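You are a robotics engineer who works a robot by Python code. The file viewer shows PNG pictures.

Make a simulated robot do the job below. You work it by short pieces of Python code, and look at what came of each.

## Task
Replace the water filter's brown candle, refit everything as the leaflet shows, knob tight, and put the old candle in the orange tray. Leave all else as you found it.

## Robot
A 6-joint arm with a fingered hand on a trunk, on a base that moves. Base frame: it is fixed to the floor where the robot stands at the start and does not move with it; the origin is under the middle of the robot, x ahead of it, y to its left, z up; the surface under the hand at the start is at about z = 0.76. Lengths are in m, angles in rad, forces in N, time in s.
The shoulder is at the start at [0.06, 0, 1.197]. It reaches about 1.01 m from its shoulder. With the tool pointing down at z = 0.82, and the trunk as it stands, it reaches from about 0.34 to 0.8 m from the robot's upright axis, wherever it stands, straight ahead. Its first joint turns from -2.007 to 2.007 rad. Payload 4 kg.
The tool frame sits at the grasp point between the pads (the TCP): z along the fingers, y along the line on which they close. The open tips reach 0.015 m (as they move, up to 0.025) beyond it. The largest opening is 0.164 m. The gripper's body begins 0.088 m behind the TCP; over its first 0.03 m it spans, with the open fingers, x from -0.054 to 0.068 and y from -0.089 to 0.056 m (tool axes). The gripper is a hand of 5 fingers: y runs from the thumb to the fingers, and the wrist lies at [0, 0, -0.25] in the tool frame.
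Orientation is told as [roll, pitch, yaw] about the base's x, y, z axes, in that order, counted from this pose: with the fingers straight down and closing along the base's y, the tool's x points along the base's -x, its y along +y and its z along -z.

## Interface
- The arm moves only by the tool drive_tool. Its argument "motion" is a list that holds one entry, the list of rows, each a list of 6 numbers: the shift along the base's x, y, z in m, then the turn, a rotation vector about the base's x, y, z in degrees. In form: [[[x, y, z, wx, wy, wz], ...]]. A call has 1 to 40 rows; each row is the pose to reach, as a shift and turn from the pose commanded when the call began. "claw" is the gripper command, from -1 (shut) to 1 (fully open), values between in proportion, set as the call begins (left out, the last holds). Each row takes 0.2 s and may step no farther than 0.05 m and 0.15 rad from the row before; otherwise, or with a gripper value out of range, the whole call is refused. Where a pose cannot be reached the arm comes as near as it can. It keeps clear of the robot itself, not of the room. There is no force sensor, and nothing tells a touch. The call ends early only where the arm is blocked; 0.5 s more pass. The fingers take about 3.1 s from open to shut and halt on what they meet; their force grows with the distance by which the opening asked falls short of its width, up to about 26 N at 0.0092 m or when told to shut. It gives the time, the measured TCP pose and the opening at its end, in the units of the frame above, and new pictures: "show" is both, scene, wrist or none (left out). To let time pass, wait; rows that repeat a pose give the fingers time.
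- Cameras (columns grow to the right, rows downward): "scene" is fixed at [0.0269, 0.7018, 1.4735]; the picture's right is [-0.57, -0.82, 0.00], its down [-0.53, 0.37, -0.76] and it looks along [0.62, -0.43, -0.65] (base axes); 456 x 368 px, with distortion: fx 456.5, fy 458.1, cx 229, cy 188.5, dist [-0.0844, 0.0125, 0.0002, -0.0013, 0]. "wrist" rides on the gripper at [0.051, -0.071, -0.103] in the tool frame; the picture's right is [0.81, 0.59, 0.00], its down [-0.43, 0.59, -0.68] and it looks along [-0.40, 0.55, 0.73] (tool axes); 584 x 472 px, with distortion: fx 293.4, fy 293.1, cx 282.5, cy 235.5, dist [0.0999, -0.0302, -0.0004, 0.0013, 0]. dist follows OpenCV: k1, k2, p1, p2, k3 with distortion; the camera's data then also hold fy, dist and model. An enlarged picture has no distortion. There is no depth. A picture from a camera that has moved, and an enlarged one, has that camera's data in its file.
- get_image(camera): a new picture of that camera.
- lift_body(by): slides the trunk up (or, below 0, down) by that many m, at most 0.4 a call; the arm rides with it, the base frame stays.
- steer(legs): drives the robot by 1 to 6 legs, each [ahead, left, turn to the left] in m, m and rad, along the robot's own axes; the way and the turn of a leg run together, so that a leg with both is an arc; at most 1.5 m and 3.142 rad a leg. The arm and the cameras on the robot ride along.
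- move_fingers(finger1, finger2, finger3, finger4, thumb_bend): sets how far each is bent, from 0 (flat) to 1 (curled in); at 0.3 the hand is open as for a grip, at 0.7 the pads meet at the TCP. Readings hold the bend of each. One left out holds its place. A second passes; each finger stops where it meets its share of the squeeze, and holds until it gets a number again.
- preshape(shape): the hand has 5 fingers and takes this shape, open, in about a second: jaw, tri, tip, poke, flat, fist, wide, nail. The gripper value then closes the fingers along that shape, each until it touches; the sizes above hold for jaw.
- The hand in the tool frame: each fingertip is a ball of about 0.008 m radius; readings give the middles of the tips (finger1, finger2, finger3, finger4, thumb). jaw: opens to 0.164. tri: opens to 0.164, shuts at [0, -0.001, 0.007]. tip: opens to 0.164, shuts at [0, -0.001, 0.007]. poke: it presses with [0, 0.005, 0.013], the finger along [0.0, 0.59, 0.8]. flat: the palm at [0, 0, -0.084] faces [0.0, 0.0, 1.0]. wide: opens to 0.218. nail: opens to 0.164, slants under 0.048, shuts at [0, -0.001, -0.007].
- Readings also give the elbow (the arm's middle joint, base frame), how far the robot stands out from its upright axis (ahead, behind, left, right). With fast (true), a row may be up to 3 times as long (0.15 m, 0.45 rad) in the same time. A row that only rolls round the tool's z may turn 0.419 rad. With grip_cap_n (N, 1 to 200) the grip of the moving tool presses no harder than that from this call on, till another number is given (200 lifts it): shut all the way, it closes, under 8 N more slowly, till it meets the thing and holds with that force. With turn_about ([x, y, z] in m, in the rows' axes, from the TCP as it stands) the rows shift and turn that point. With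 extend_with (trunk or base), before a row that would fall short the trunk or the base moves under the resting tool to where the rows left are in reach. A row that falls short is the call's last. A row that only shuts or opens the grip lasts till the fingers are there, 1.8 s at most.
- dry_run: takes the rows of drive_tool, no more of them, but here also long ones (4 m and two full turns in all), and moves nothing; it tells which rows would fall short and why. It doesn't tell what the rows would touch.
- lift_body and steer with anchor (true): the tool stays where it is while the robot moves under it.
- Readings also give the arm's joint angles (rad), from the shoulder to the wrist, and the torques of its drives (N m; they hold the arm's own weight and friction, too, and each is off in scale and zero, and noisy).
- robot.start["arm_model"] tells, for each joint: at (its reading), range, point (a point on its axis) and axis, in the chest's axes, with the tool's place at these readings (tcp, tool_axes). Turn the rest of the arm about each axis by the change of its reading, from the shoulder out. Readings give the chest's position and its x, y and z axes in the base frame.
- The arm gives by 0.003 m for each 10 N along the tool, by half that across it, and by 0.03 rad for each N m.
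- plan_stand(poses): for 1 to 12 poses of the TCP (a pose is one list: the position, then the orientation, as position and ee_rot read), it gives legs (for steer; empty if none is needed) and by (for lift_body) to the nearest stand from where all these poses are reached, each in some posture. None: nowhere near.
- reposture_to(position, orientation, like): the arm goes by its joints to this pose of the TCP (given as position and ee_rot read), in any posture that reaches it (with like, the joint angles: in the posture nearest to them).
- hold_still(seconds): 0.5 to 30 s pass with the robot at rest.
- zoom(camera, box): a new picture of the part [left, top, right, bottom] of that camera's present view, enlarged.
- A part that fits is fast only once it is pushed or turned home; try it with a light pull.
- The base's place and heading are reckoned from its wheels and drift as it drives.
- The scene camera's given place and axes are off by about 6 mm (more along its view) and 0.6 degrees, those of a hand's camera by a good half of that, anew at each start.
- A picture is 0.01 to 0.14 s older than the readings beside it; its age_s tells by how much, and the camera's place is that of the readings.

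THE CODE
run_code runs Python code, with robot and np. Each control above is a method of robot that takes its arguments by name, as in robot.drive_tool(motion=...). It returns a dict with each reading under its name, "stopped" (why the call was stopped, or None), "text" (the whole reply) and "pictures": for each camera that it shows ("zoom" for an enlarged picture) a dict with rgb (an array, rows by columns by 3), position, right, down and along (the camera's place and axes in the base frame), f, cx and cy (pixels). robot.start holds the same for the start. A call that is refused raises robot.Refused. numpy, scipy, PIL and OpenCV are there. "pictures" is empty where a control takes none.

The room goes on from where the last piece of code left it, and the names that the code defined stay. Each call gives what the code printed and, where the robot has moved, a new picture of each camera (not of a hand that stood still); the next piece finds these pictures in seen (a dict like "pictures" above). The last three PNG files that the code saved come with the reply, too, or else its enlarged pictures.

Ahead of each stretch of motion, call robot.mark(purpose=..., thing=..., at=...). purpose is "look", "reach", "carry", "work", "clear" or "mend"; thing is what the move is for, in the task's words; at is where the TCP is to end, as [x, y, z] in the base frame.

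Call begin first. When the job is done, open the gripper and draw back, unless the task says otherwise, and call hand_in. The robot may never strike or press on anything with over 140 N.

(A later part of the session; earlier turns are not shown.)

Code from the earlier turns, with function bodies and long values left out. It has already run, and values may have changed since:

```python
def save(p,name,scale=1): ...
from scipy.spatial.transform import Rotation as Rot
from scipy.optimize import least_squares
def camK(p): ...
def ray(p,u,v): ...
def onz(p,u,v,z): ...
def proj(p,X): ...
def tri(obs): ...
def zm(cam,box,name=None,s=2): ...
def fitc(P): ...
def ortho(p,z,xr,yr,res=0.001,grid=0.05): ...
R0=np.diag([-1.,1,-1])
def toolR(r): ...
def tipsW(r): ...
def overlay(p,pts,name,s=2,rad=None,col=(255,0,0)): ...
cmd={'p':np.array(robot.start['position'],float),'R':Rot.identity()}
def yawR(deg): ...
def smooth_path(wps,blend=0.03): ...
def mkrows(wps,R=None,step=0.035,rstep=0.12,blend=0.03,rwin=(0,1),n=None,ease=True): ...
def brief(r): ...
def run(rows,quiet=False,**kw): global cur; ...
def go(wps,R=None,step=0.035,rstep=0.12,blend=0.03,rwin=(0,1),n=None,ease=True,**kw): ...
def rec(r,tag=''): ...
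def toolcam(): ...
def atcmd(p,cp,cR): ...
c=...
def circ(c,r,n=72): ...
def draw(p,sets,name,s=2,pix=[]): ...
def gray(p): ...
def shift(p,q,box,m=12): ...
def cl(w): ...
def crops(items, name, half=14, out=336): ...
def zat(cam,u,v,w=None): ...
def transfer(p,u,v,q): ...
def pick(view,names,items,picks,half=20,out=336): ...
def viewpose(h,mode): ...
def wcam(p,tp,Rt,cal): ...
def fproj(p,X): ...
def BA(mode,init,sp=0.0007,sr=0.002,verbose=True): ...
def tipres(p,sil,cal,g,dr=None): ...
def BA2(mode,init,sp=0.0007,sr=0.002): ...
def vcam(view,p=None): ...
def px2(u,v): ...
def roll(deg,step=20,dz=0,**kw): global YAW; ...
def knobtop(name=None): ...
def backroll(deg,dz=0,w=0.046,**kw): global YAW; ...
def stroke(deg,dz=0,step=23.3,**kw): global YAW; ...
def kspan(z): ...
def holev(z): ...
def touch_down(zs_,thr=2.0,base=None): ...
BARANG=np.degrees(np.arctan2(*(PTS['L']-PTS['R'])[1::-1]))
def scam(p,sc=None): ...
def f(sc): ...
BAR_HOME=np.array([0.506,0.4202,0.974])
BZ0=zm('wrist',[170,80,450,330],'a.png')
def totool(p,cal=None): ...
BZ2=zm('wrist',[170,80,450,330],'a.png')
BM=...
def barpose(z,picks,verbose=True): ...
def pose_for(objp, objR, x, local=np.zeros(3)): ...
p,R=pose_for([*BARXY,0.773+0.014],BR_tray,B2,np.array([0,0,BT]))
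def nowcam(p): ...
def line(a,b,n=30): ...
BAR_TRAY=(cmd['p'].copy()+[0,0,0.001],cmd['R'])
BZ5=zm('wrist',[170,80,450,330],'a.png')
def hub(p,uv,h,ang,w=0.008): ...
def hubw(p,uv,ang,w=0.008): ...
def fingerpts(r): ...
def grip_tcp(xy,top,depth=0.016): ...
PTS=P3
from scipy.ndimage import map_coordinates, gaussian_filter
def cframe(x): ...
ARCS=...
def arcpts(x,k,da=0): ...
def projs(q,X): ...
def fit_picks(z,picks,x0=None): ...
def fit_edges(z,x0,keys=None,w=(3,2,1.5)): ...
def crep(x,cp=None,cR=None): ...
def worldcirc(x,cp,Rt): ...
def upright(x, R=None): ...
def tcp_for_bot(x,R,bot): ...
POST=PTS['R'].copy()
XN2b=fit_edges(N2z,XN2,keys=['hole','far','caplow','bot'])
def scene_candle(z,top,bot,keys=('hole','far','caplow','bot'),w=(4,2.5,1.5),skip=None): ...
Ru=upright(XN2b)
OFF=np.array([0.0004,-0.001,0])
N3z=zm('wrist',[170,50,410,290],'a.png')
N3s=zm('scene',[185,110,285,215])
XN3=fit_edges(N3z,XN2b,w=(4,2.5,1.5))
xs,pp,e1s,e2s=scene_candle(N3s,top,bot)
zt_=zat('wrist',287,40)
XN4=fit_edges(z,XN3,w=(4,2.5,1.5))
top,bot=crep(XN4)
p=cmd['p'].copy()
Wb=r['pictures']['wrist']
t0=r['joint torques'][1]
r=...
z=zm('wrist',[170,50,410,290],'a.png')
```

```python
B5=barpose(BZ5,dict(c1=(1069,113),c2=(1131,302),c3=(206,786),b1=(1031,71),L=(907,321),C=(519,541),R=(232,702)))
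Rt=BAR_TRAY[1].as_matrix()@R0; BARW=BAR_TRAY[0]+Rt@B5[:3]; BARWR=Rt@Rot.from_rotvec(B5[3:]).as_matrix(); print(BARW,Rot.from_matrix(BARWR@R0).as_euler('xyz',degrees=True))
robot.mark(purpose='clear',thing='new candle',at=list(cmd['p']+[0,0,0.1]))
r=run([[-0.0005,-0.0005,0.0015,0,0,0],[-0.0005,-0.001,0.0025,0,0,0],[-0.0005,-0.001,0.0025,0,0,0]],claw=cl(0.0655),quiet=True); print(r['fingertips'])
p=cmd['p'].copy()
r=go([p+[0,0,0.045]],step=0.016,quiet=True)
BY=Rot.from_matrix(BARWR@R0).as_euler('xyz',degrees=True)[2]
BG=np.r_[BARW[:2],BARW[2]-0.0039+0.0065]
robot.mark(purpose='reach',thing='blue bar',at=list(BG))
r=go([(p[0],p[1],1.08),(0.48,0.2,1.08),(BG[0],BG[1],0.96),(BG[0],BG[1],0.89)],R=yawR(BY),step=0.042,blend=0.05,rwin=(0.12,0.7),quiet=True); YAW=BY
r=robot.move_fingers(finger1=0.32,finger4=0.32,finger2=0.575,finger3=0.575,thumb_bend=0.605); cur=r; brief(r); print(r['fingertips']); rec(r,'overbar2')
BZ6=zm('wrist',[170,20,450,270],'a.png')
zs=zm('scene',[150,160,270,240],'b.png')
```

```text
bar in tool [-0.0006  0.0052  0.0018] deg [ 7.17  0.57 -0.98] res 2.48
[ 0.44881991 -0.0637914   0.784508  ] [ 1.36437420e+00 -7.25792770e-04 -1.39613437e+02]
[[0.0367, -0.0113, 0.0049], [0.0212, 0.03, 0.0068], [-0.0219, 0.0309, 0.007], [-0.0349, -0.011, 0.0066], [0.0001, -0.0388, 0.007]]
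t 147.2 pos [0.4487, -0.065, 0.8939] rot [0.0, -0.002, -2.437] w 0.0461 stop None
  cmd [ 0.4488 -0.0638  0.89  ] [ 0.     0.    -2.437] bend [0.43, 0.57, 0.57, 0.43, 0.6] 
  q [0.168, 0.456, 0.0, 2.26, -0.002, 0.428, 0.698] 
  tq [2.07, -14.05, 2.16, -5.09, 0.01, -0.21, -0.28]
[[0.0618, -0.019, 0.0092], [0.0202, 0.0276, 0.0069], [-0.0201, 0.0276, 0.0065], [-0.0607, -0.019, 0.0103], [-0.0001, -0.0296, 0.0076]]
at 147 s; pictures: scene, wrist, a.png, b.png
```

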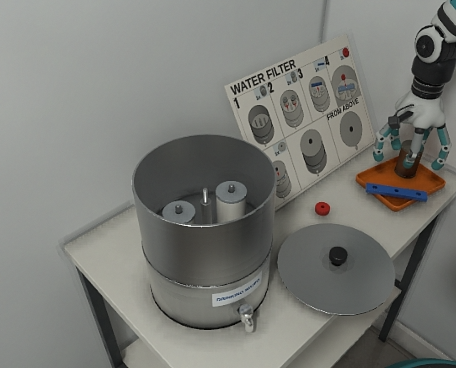

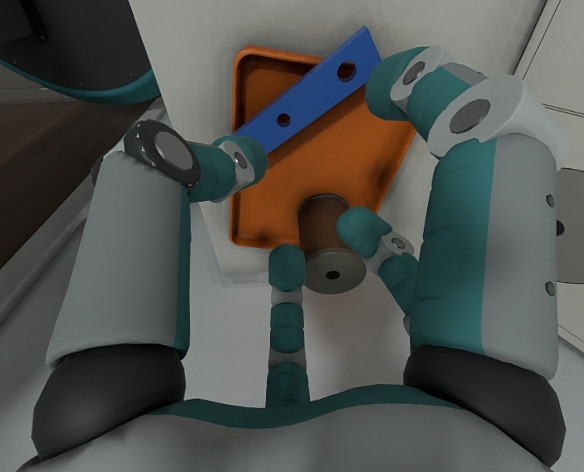

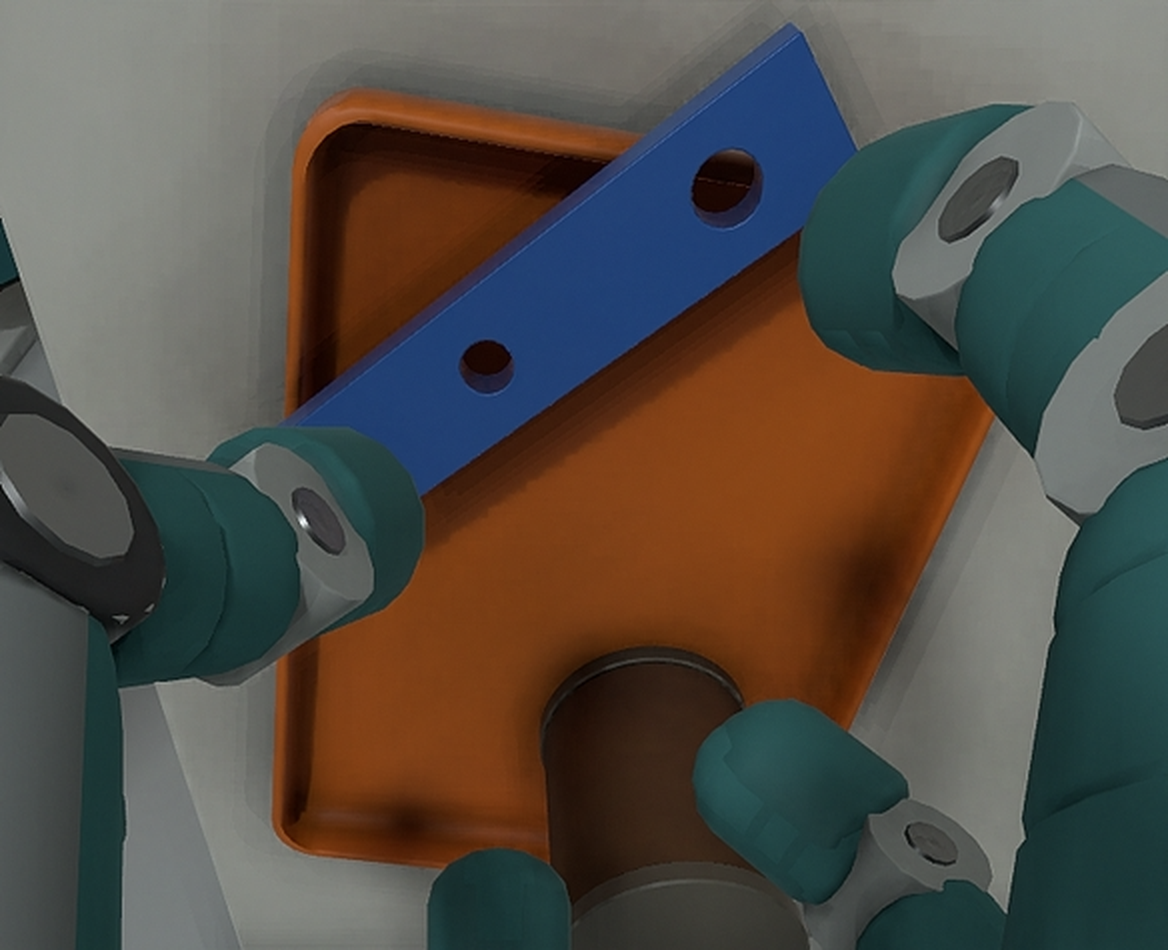

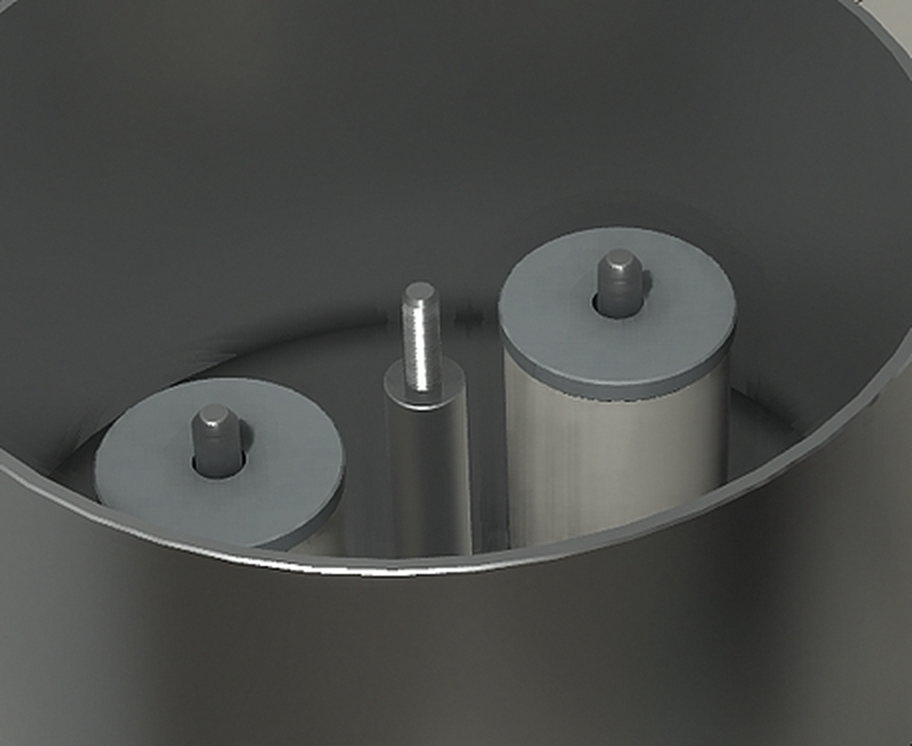

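```python
r=go([BG+[0,0,0.022]],step=0.02,show='both'); rec(r,'overbar3'); print(r['fingertips'])
BZ7=zm('wrist',[170,60,450,310],'a.png')
```

```text
t 148.9 pos [0.4477, -0.0649, 0.8113] rot [-0.002, -0.004, -2.437] w 0.0665 stop None
  cmd [ 0.4488 -0.0638  0.8091] [ 0.     0.    -2.437] bend [0.32, 0.57, 0.57, 0.32, 0.6] 
  q [0.168, 0.689, 0.0, 2.201, -0.003, 0.251, 0.7] 
  tq [1.74, -16.16, 1.96, -3.61, -0.07, -0.04, -0.16]
[[0.0813, -0.0271, 0.0064], [0.0202, 0.0276, 0.0069], [-0.0201, 0.0276, 0.0065], [-0.0812, -0.026, 0.0076], [-0.0001, -0.0296, 0.0076]]
at 149 s; pictures: scene, wrist, a.png
```

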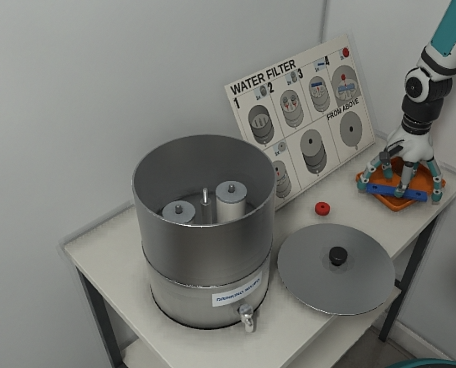

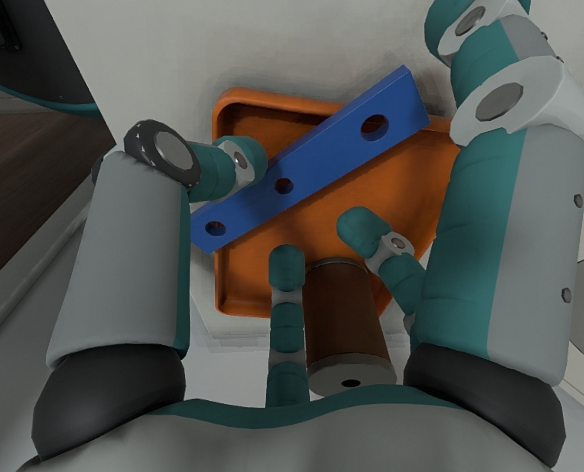

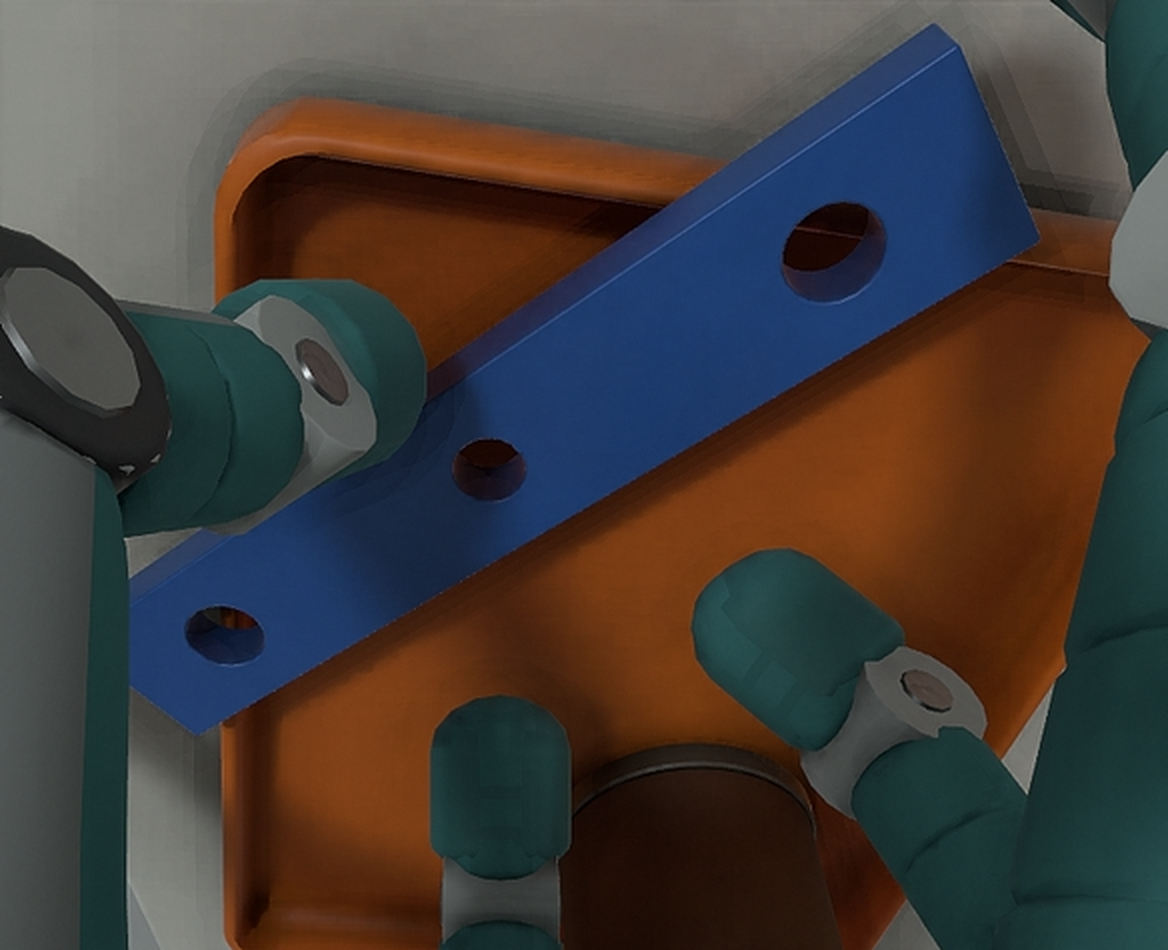

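```python
BD=dict(w=0.0125,l=0.0697,t=0.0078,ro=0.006,rc=0.0048,s=0.0497)
def barmodel(d,eps=0):
    a=np.radians(np.r_[0:360:12]+eps); c=lambda x,r:np.c_[x+r*np.cos(a),r*np.sin(a),0*a]
    u=np.linspace(-0.062,0.064,40)+eps*1e-3; v=np.linspace(-0.009,0.009,8)+eps*1e-3
    return dict(L=c(d['s'],d['ro']),C=c(0,d['rc']),R=c(-d['s'],d['ro']),far=np.c_[u,0*u+d['w'],0*u],nb=np.c_[u,0*u-d['w'],0*u+d['t']],eL=np.c_[0*v+d['l'],v,0*v],eR=np.c_[0*v-d['l'],v,0*v])
def bluemask(z):
    im=z['rgb'].astype(float); return gaussian_filter(((im[...,2]>1.5*im[...,0]+2)&(im[...,2]>1.35*im[...,1])).astype(float),0.5)
def fit_bar(z,x0,free=(),w=(3,2,1.5),name=None):
    q=totool(z); im=gaussian_filter(np.sqrt(z['rgb'].astype(float)),(0.7,0.7,0)); bm=bluemask(z)
    x=np.r_[x0,[BD[k] for k in free]]
    def pts(x,eps=0):
        d=dict(BD); d.update(zip(free,x[6:])); R=Rot.from_rotvec(x[3:6]).as_matrix()
        return np.vstack([x[:3]+m@R.T for m in barmodel(d,eps).values()])
    for ww in w:
        uv=projs(q,pts(x)); t=projs(q,pts(x,0.3))-uv; n=np.c_[t[:,1],-t[:,0]]; n/=np.linalg.norm(n,axis=1)[:,None]
        s=np.arange(-ww,ww+.01,0.1); Pq=uv[:,None]+n[:,None]*s[None,:,None]
        sm=lambda Pq:np.stack([map_coordinates(im[...,c],[Pq[...,1],Pq[...,0]],order=3,mode='nearest') for c in range(3)],-1)
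        g=np.linalg.norm(sm(Pq+0.5*n[:,None])-sm(Pq-0.5*n[:,None]),axis=-1); i=g.argmax(1); E=uv+n*s[i][:,None]
        b=np.maximum(*[map_coordinates(bm,[(E+k*n)[:,1],(E+k*n)[:,0]],order=1) for k in (-2.5,2.5)])
        ok=(i>0)&(i<len(s)-1)&(g.max(1)>0.15)&(b>0.7)
        f=lambda x:(((projs(q,pts(x))-E)*n).sum(1))[ok]
        s_=least_squares(f,x,x_scale=1e-3,loss='soft_l1',f_scale=0.3); x=s_.x
    print('bar in tool',np.round(x[:3],4),'deg',np.round(np.degrees(x[3:6]),2),dict(zip(free,np.round(x[6:],5))),'n',ok.sum(),'rms',round(float(np.sqrt(np.mean(s_.fun**2))),2))
    if name: draw(q,[pts(x)[ok],pts(x)[~ok]],name)
    return x
B7=barpose(BZ7,dict(c1=(958,47),c2=(1039,243),c3=(200,736),b1=(934,23),L=(835,252),C=(489,469),R=(225,635)))
xx=fit_bar(BZ7,B7,free=('w','l','t','ro','rc'),name='a.png')
BD.update(zip(('w','l','t','ro','rc'),xx[6:])); B7=fit_bar(BZ7,xx[:6])
B0=barpose(BZ0,dict(c1=(1030,73),c2=(1113,277),c3=(180,778),b1=(1003,40),L=(882,294),C=(494,512),R=(207,682))); B0=fit_bar(BZ0,B0)
B2=fit_bar(BZ2,barpose(BZ2,dict(c1=(1056,110),c2=(1122,288),c3=(205,776),b1=(1020,67),L=(899,312),C=(516,531),R=(237,692))))
```

```text
bar in tool [-0.0006 -0.001   0.0259] deg [-0.9   0.39 -0.49] res 2.13
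bar in tool [-0.0003 -0.0014  0.0251] deg [ 1.11  0.05 -0.23] {'w': np.float64(0.01298), 'l': np.float64(0.06942), 't': np.float64(0.00805), 'ro': np.float64(0.00592), 'rc': np.float64(0.00489)} n 164 rms 0.34
bar in tool [-0.0003 -0.0014  0.0251] deg [ 1.12  0.06 -0.22] {} n 163 rms 0.34
bar in tool [-0.0014  0.0012  0.0032] deg [ 0.42  0.3  -0.59] res 1.91
bar in tool [-0.0011  0.0008  0.0029] deg [ 0.98 -0.1  -0.22] {} n 148 rms 0.46
bar in tool [-0.0009  0.0053  0.0039] deg [ 8.55  0.51 -1.08] res 1.2
bar in tool [-0.0006  0.0045  0.0028] deg [ 9.1   0.59 -0.99] {} n 146 rms 0.41
at 149 s; pictures: a.png
```

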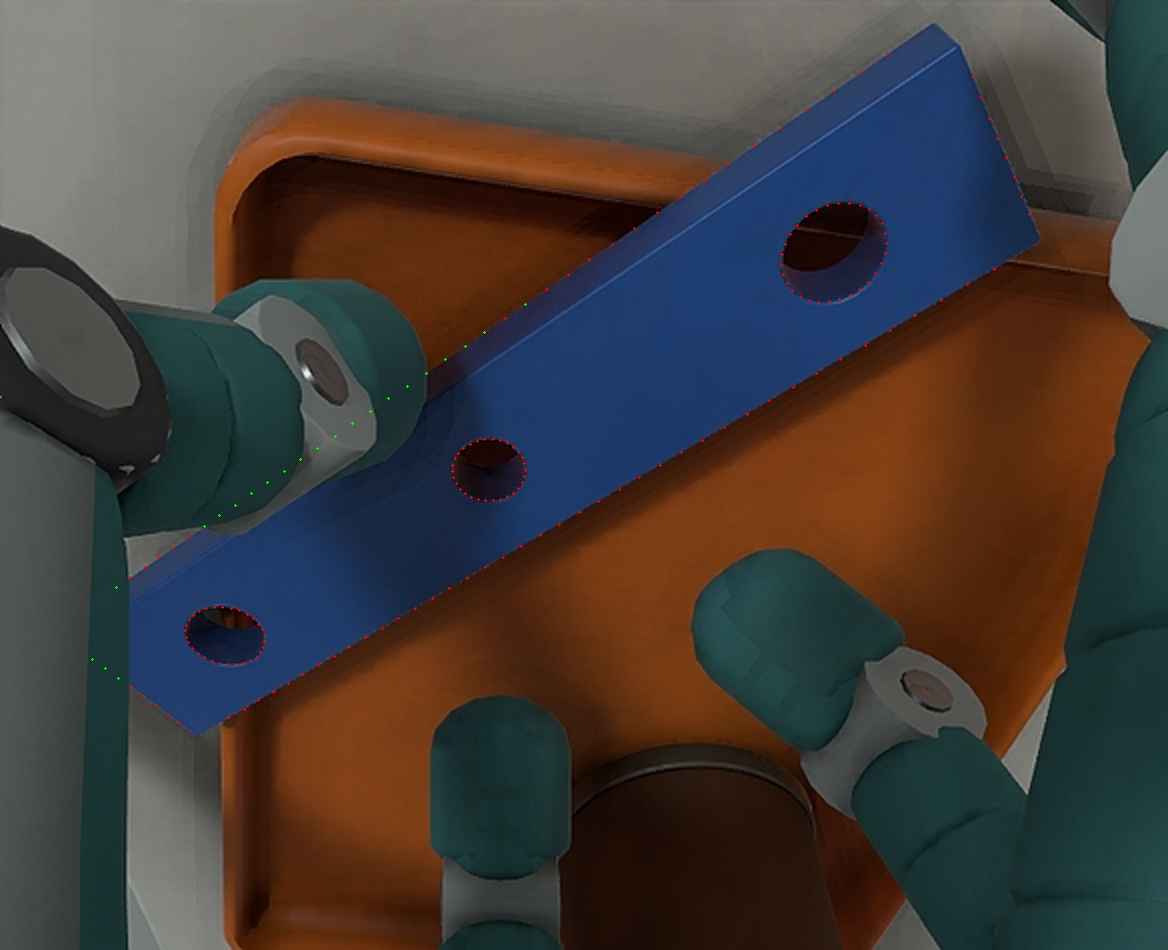

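```python
Rt=cmd['R'].as_matrix()@R0
BG=cmd['p']+Rt@(B7[:3]-[0,0,0.0032]); print(BG)
r=go([BG],step=0.01,quiet=True); assert r['stopped'] is None
r=robot.move_fingers(finger2=0.645,finger3=0.645,thumb_bend=0.648); cur=r; brief(r); print(r['fingertips'])
BZ8=zm('wrist',[170,80,450,330]); B8=fit_bar(BZ8,np.r_[0,0,0.0032,B7[3:]],w=(7,5,3,2),name='a.png')
```

```text
[ 0.44765586 -0.06292881  0.78720893]
t 151.1 pos [0.4466, -0.0631, 0.7892] rot [0.0, -0.002, -2.437] w 0.0665 stop None
  cmd [ 0.4477 -0.0629  0.7872] [ 0.     0.    -2.437] bend [0.32, 0.62, 0.62, 0.32, 0.64] 
  q [0.166, 0.754, 0.0, 2.182, -0.003, 0.208, 0.702] 
  tq [1.52, -15.83, 1.61, -4.32, -0.1, -0.18, -0.09]
[[0.0825, -0.0265, 0.0073], [0.0131, 0.0194, 0.008], [-0.014, 0.0194, 0.0078], [-0.0812, -0.026, 0.0076], [-0.0001, -0.0207, 0.0074]]
bar in tool [0.0005 0.0004 0.0032] deg [ 0.97  0.07 -0.23] {} n 156 rms 0.38
at 151 s; pictures: scene, wrist, a.png
```

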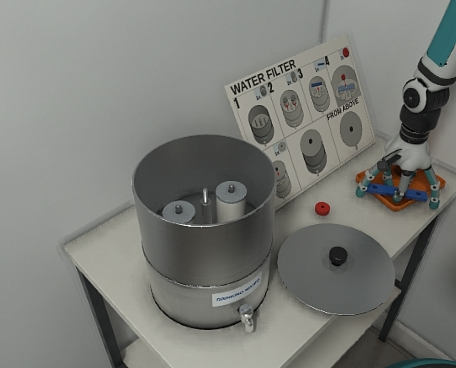

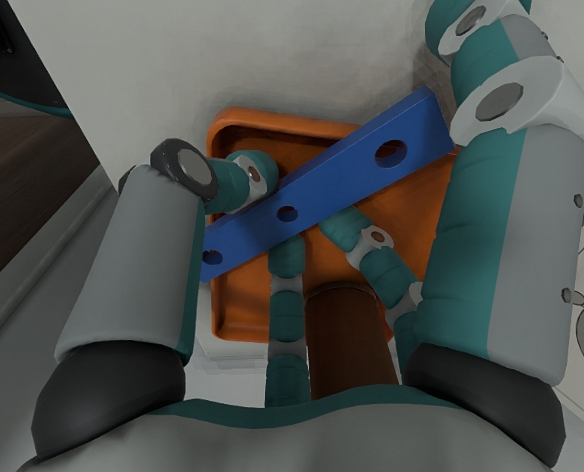

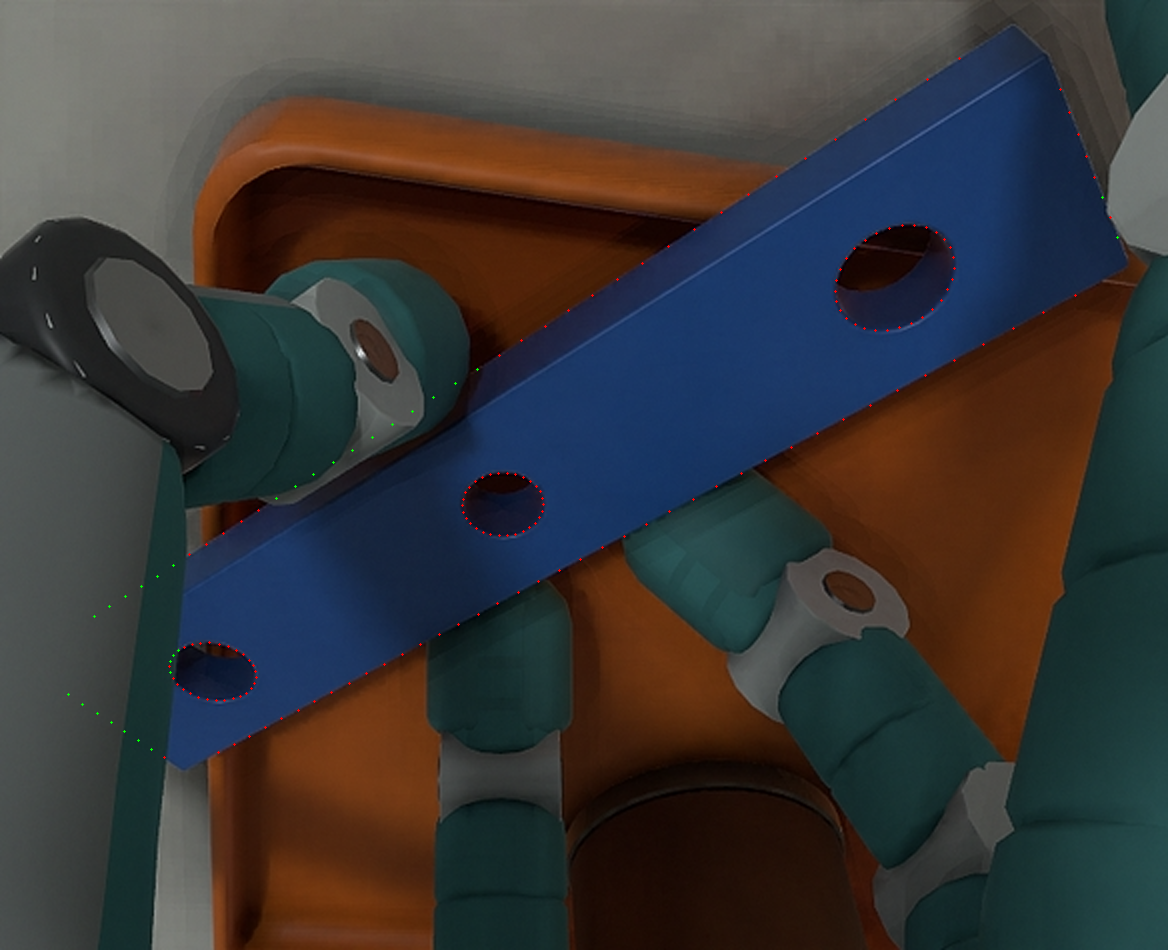

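```python
robot.mark(purpose='carry',thing='blue bar',at=list(BAR_HOME))
r=run([[0,0,d,0,0,0] for d in (0.003,0.009,0.018)],quiet=True); print(r['fingertips'])
z=zm('wrist',[170,80,450,330]); B9=fit_bar(z,B8,w=(7,5,3,2),name='c.png')
assert abs(B9[2]-0.0032)<0.003 and abs(np.degrees(B9[3]))<12
BARANG=np.degrees(np.arctan2(*(PTS['L']-PTS['R'])[1::-1])); BR_home=yawR(BARANG-180).as_matrix()@R0
def unbias(x): x=x.copy(); x[3]-=np.radians(1.0); return x
p,R=pose_for(PTS['C']+[0,0,0.008+0.012],BR_home,unbias(B9)); print(p,R.as_euler('xyz',degrees=True))
c=cmd['p'].copy()
r=go([(c[0],c[1],0.93),(0.47,0.10,1.08),(p[0],p[1],1.08),p],R=R,step=0.038,blend=0.05,rwin=(0.2,0.7),show='both'); rec(r,'barover'); print(r['fingertips'])
BZ10=zm('wrist',[170,80,450,330]); B10=fit_bar(BZ10,B9,w=(7,5,3,2),name='a.png')
zs=zm('scene',[145,140,265,225],'b.png')
```

```text
[[0.0825, -0.0265, 0.0073], [0.0115, 0.017, 0.007], [-0.0118, 0.0166, 0.007], [-0.0812, -0.026, 0.0076], [-0.0001, -0.0207, 0.0074]]
bar in tool [0.0016 0.0026 0.0045] deg [15.09 -2.94  1.78] {} n 107 rms 0.73
Traceback (most recent call last):
  File "code71", line 5, in <module>
    assert abs(B9[2]-0.0032)<0.003 and abs(np.degrees(B9[3]))<12
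           ^^^^^^^^^^^^^^^^^^^^^^^^^^^^^^^^^^^^^^^^^^^^^^^^^^^^^
AssertionError
at 152 s; pictures: scene, wrist, c.png
```

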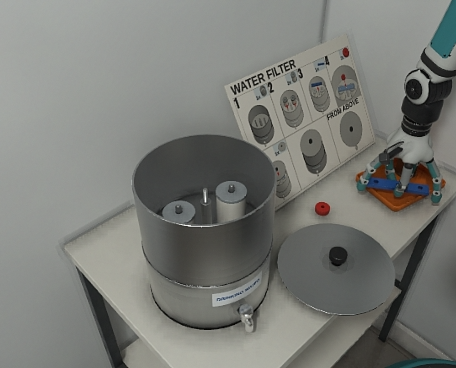

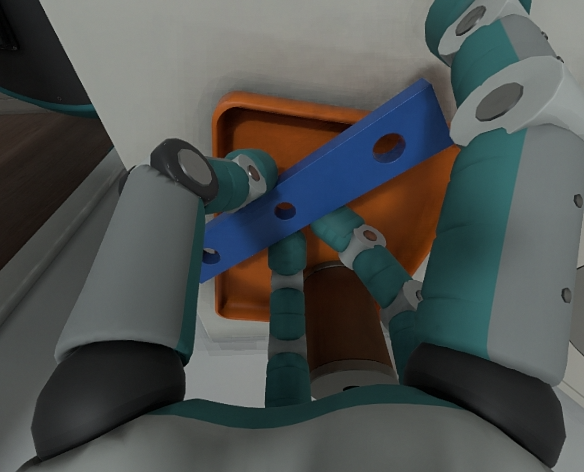

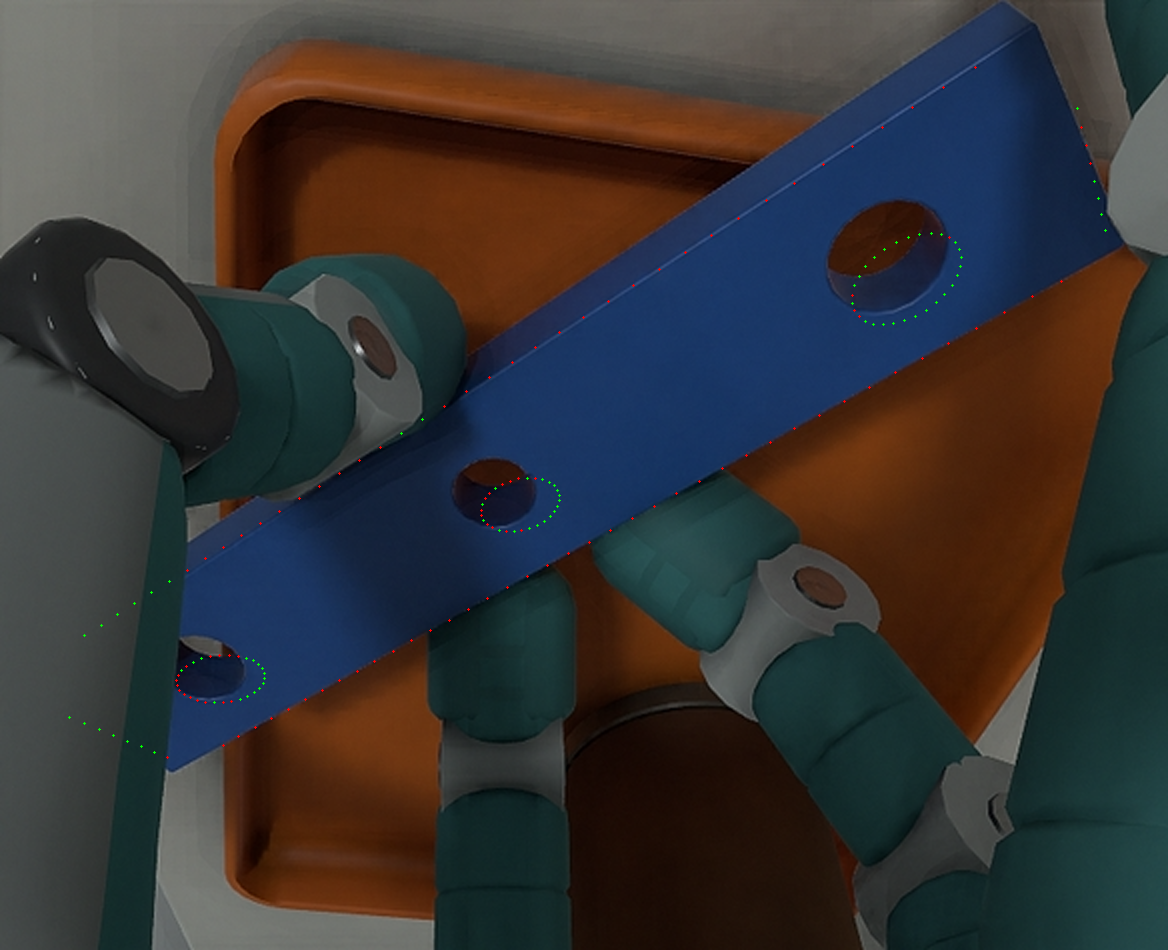

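```python
BW,BLn,BT=BD['w'],BD['l'],BD['t']
BM.update(c1=(BLn,-BW,0),c2=(BLn,BW,0),c3=(-BLn,BW,0),b1=(BLn,-BW,BT),L=(BD['s'],0,0),R=(-BD['s'],0,0))
BZ9=z
B9=barpose(BZ9,dict(c1=(1033,22),c2=(1122,245),c3=(171,771),b1=(1003,1),L=(888,257),C=(494,492),R=(203,667)))
B9=fit_bar(BZ9,B9,name='a.png'); brief(cur)
zs=zm('scene',[345,140,456,230],'b.png')
```

```text
bar in tool [ 0.0009 -0.0016  0.0035] deg [-2.02 -1.2  -0.09] res 0.82
bar in tool [ 0.0008 -0.002   0.0028] deg [-1.62 -0.79 -0.34] {} n 148 rms 0.38
t 152.1 pos [0.4473, -0.0647, 0.808] rot [0.0, -0.002, -2.437] w 0.0665 stop None
  cmd [ 0.4477 -0.0629  0.8052] [ 0.     0.    -2.437] bend [0.32, 0.64, 0.64, 0.32, 0.64] 
  q [0.166, 0.698, 0.0, 2.201, -0.002, 0.241, 0.702] 
  tq [1.97, -16.35, 2.61, -4.34, -0.11, -0.16, -0.2]
at 152 s; pictures: a.png, b.png
```

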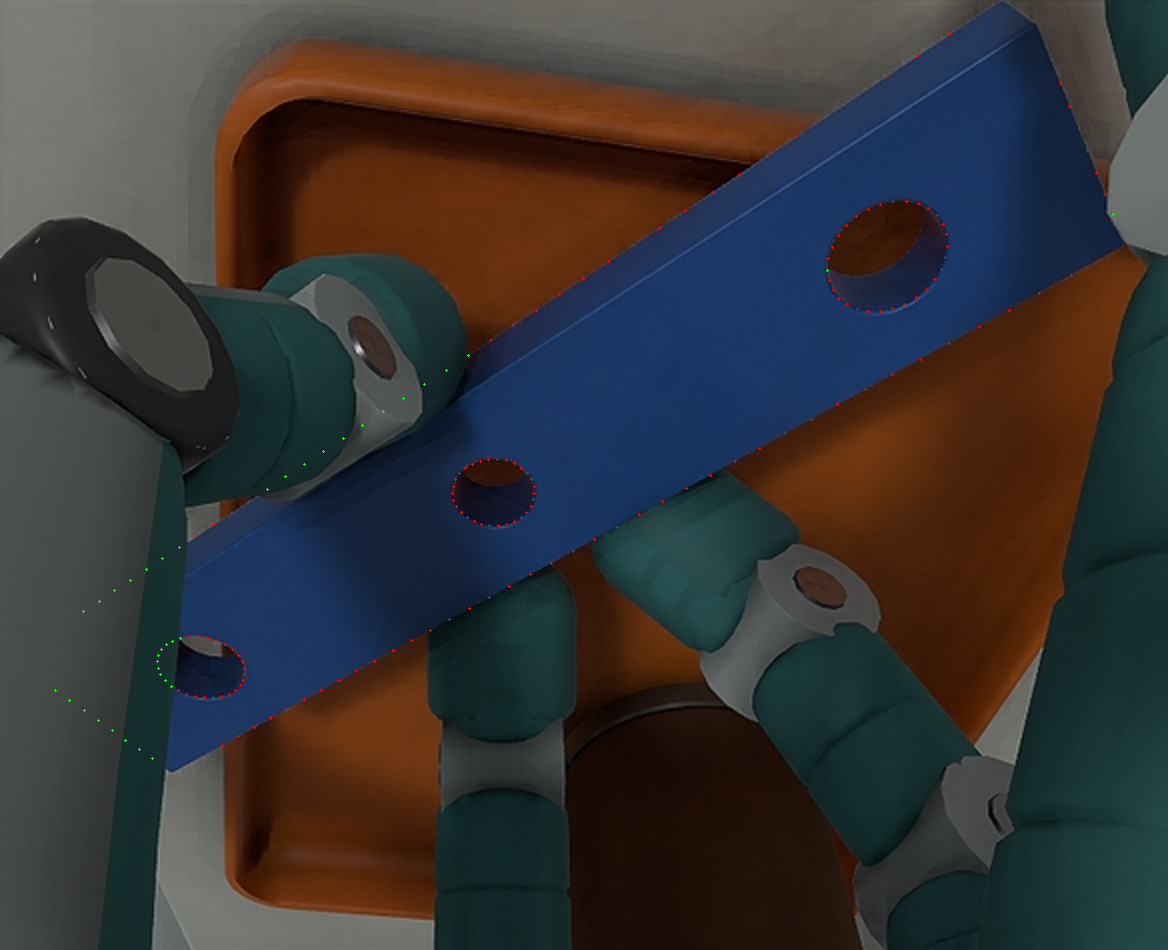

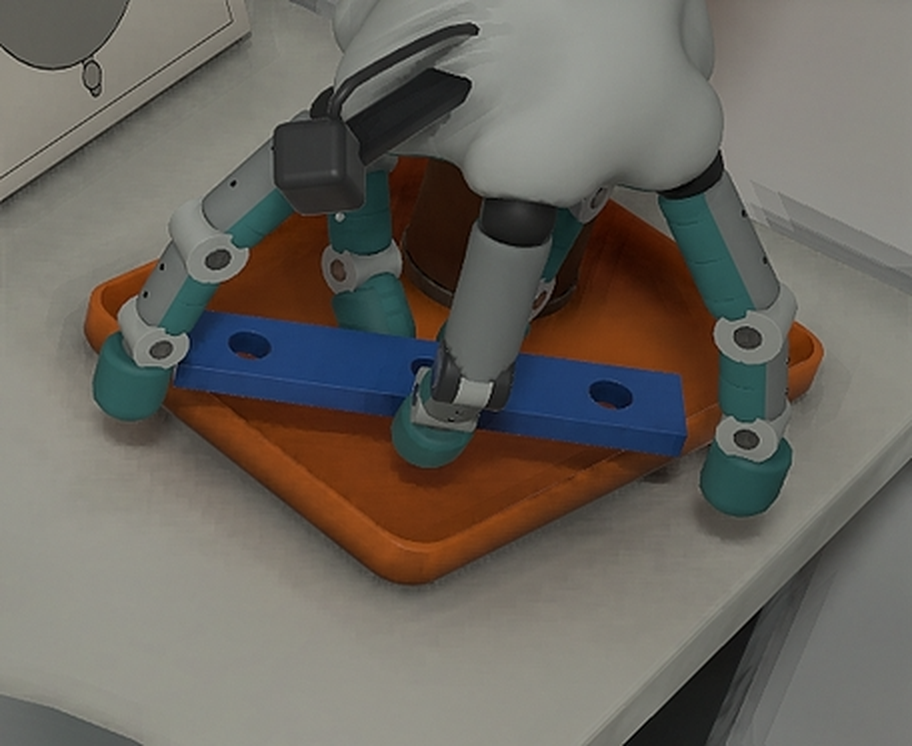

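```python
BARANG=np.degrees(np.arctan2(*(PTS['L']-PTS['R'])[1::-1])); BR_home=yawR(BARANG-180).as_matrix()@R0
def unbias(x): x=x.copy(); x[3]-=np.radians(1.0); return x
p,R=pose_for(PTS['C']+[0,0,0.008+0.012],BR_home,unbias(B9)); print(p,R.as_euler('xyz',degrees=True))
c=cmd['p'].copy()
r=go([(c[0],c[1],0.93),(0.47,0.10,1.08),(p[0],p[1],1.08),p],R=R,step=0.038,blend=0.05,rwin=(0.2,0.7),show='both'); rec(r,'barover'); print(r['fingertips'])
BZ10=zm('wrist',[170,80,450,330]); B10=fit_bar(BZ10,B9,name='a.png')
BS10=zm('scene',[145,140,265,225],'b.png')
```

```text
[0.50814715 0.41902944 1.01201311] [ -2.62096622   0.77703167 -95.33280527]
t 157.4 pos [0.5084, 0.4191, 1.0136] rot [-0.047, 0.01, -1.663] w 0.0665 stop None
  cmd [0.5081 0.419  1.012 ] [-0.046  0.014 -1.664] bend [0.32, 0.64, 0.64, 0.32, 0.64] 
  q [-0.733, 0.682, 0.0, 1.447, 0.051, 1.035, 0.796] 
  tq [1.49, -22.12, 1.69, -8.18, 0.0, -0.2, -0.26]
[[0.0825, -0.0265, 0.0073], [0.0109, 0.0169, 0.0069], [-0.0118, 0.0166, 0.007], [-0.0812, -0.026, 0.0076], [-0.0001, -0.0207, 0.0074]]
bar in tool [ 0.0009 -0.0019  0.0028] deg [-1.59 -0.82 -0.15] {} n 147 rms 0.45
at 157 s; pictures: scene, wrist, a.png, b.png
```

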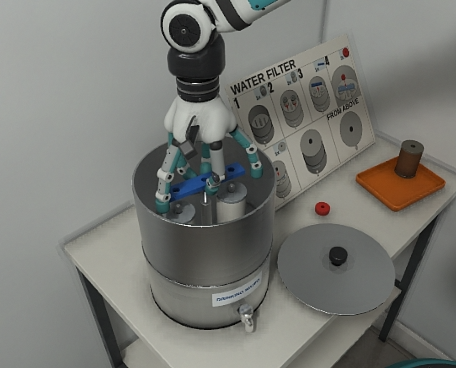

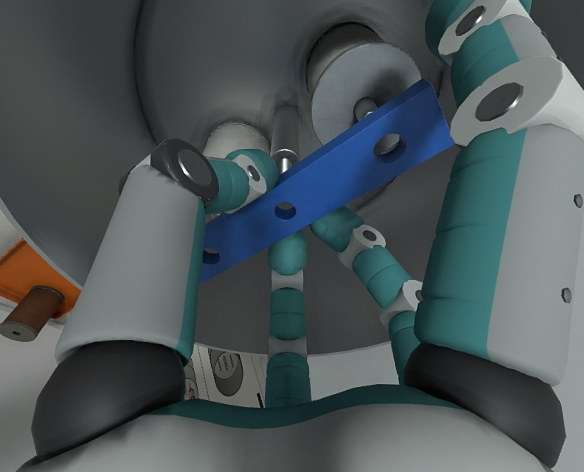

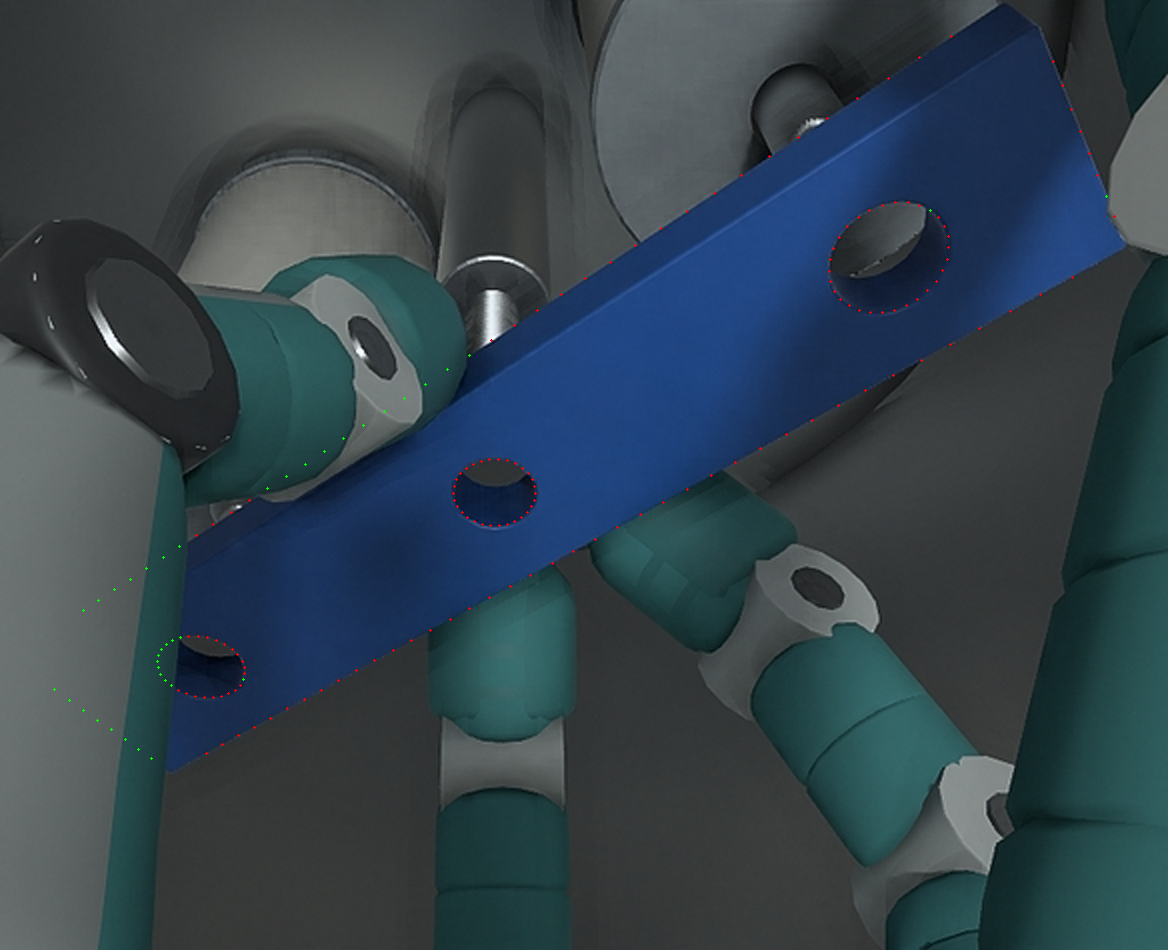

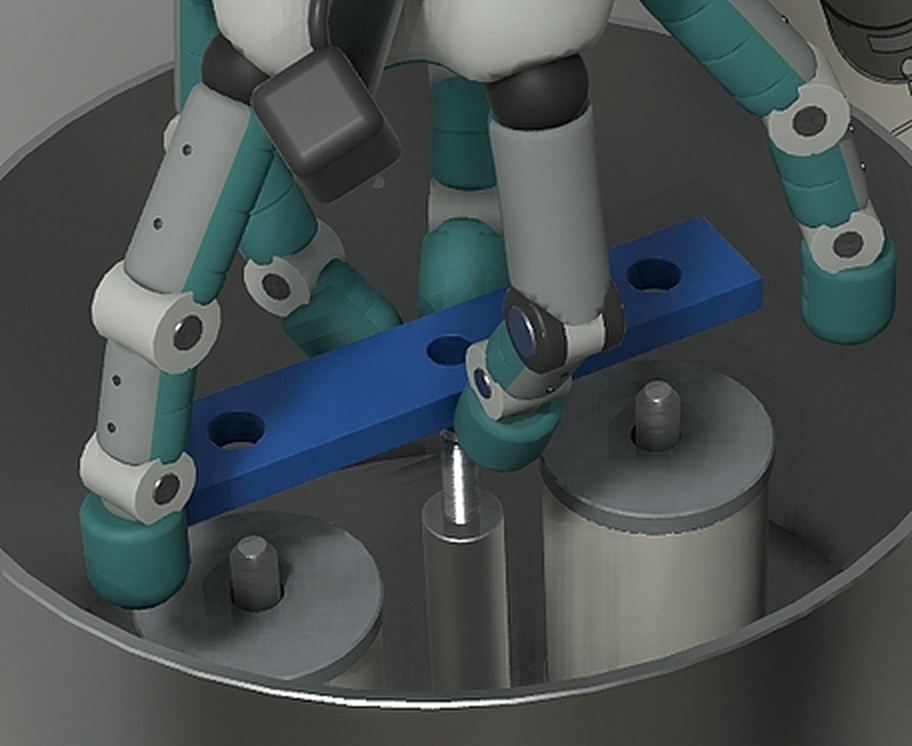

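```python
def barworld(x):
    Rt=cmd['R'].as_matrix()@R0; Rb=Rt@Rot.from_rotvec(x[3:6]).as_matrix(); pb=cmd['p']+Rt@x[:3]
    return {k:pb+Rb@np.array(BM[k]) for k in 'LCR'}
Hh=barworld(unbias(B10)); q=scam(BS10)
for k,uv,tip in [('L',(236,430),(252,545)),('C',(451,350),None),('R',(654,275),(656,388))]:
    print(k,'wrist-based off',np.round(Hh[k]-PTS[k],4),'scene px err',np.round(np.array(uv)-((fproj(q,Hh[k])+.5)*2-.5),1), None if tip is None else np.round(np.array(tip)-((fproj(q,PTS[k])+.5)*2-.5),1))
print('mm per px',0.73/q['f']/2*1000)
draw(nowcam(BZ10),[circ((*PTS['C'][:2],0.963),0.0085,36),circ((*PTS['L'][:2],0.963),0.005,36),circ(PTS['L'],0.0028,20),circ(PTS['R'],0.0028,20)],'a.png')
draw(vcam('b0',BZ0),[circ((*PTS['C'][:2],0.963),0.0085,36),circ(PTS['C'],0.0028,20),circ(PTS['L'],0.0028,20),circ(PTS['R'],0.0028,20)],'b.png')
```

```text
L wrist-based off [0.0003 0.0002 0.0322] scene px err [-2.9  1.1] [-0.5  1.3]
C wrist-based off [0.0001 0.0001 0.02  ] scene px err [-1.9 -1.1] None
R wrist-based off [-0.      0.0001  0.0324] scene px err [-2.3 -2.2] [-0.6 -2.7]
mm per px 0.21100705283847845
at 157 s; pictures: a.png, b.png
```

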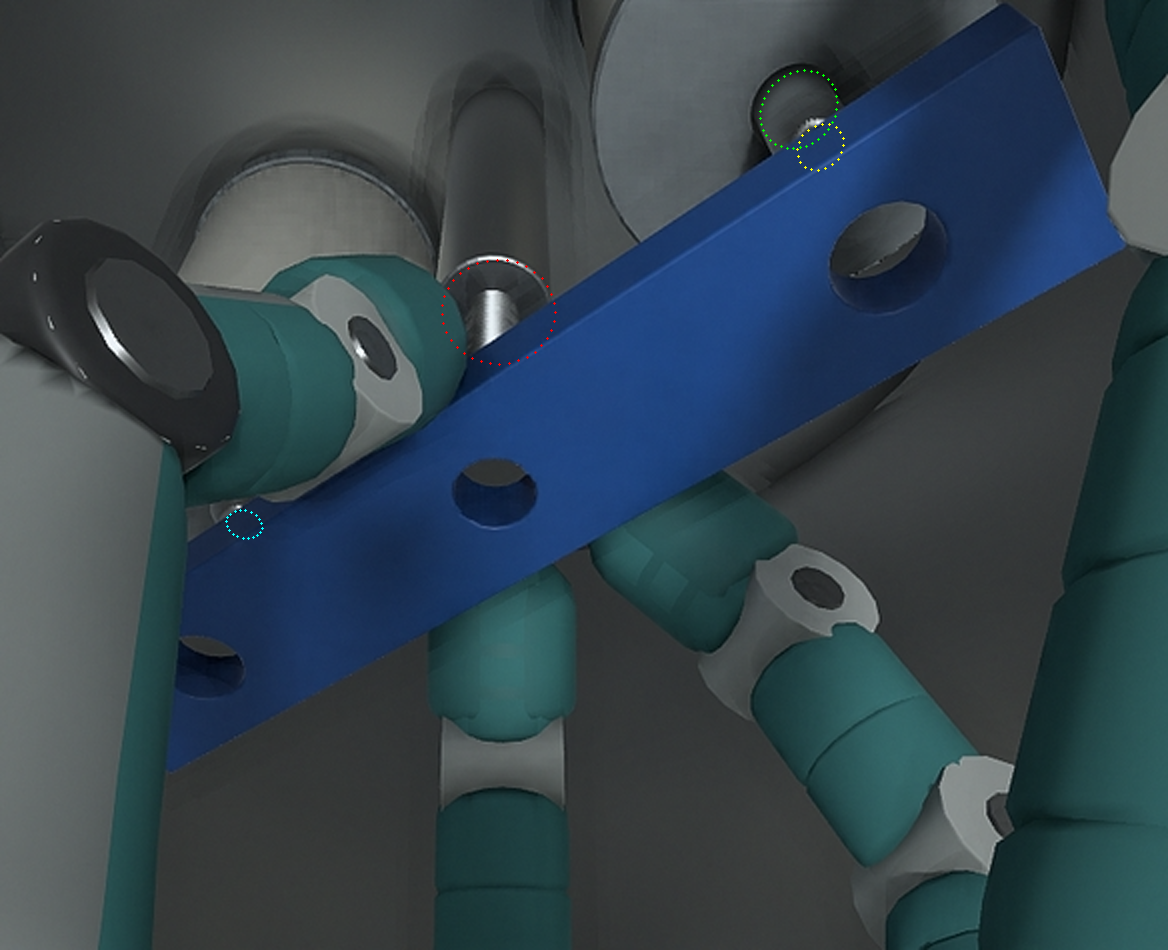

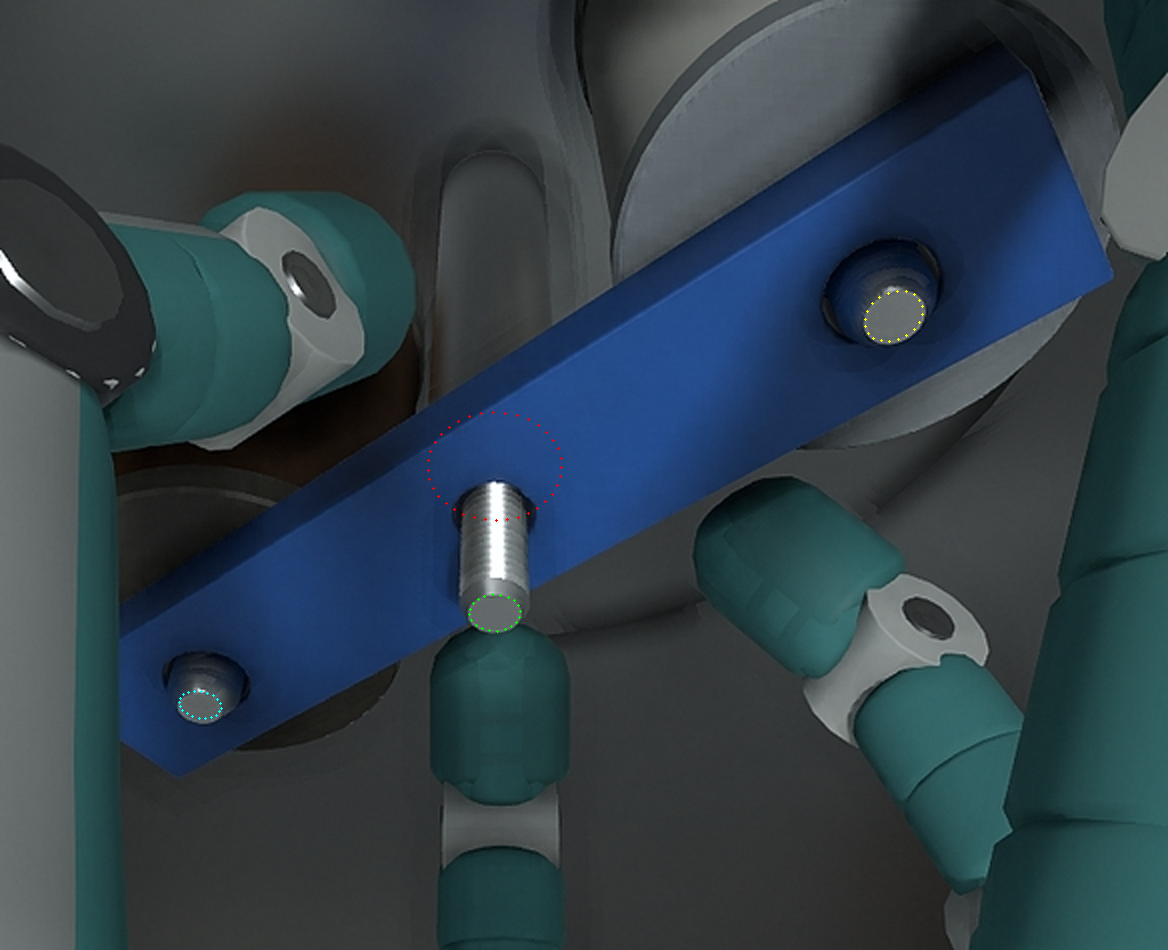

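```python
r=run([[-0.0004,-0.0005,-d,0,0,0] for d in (0.005,0.010,0.014,0.018,0.022)],show='both'); rec(r,'barin1')
z=zm('wrist',[170,80,450,330]); B11=fit_bar(z,B10,name='a.png')
zs=zm('scene',[145,140,265,225],'b.png')
```

```text
t 158.6 pos [0.5076, 0.4184, 0.9906] rot [-0.048, 0.01, -1.663] w 0.0665 stop None
  cmd [0.5077 0.4185 0.99  ] [-0.046  0.014 -1.664] bend [0.32, 0.64, 0.64, 0.32, 0.64] 
  q [-0.733, 0.709, 0.0, 1.461, 0.051, 0.995, 0.796] 
  tq [2.14, -21.61, 1.76, -8.64, 0.02, -0.08, -0.25]
bar in tool [ 0.0009 -0.0019  0.0027] deg [-0.79 -0.74 -0.23] {} n 143 rms 0.41
at 159 s; pictures: scene, wrist, a.png, b.png
```

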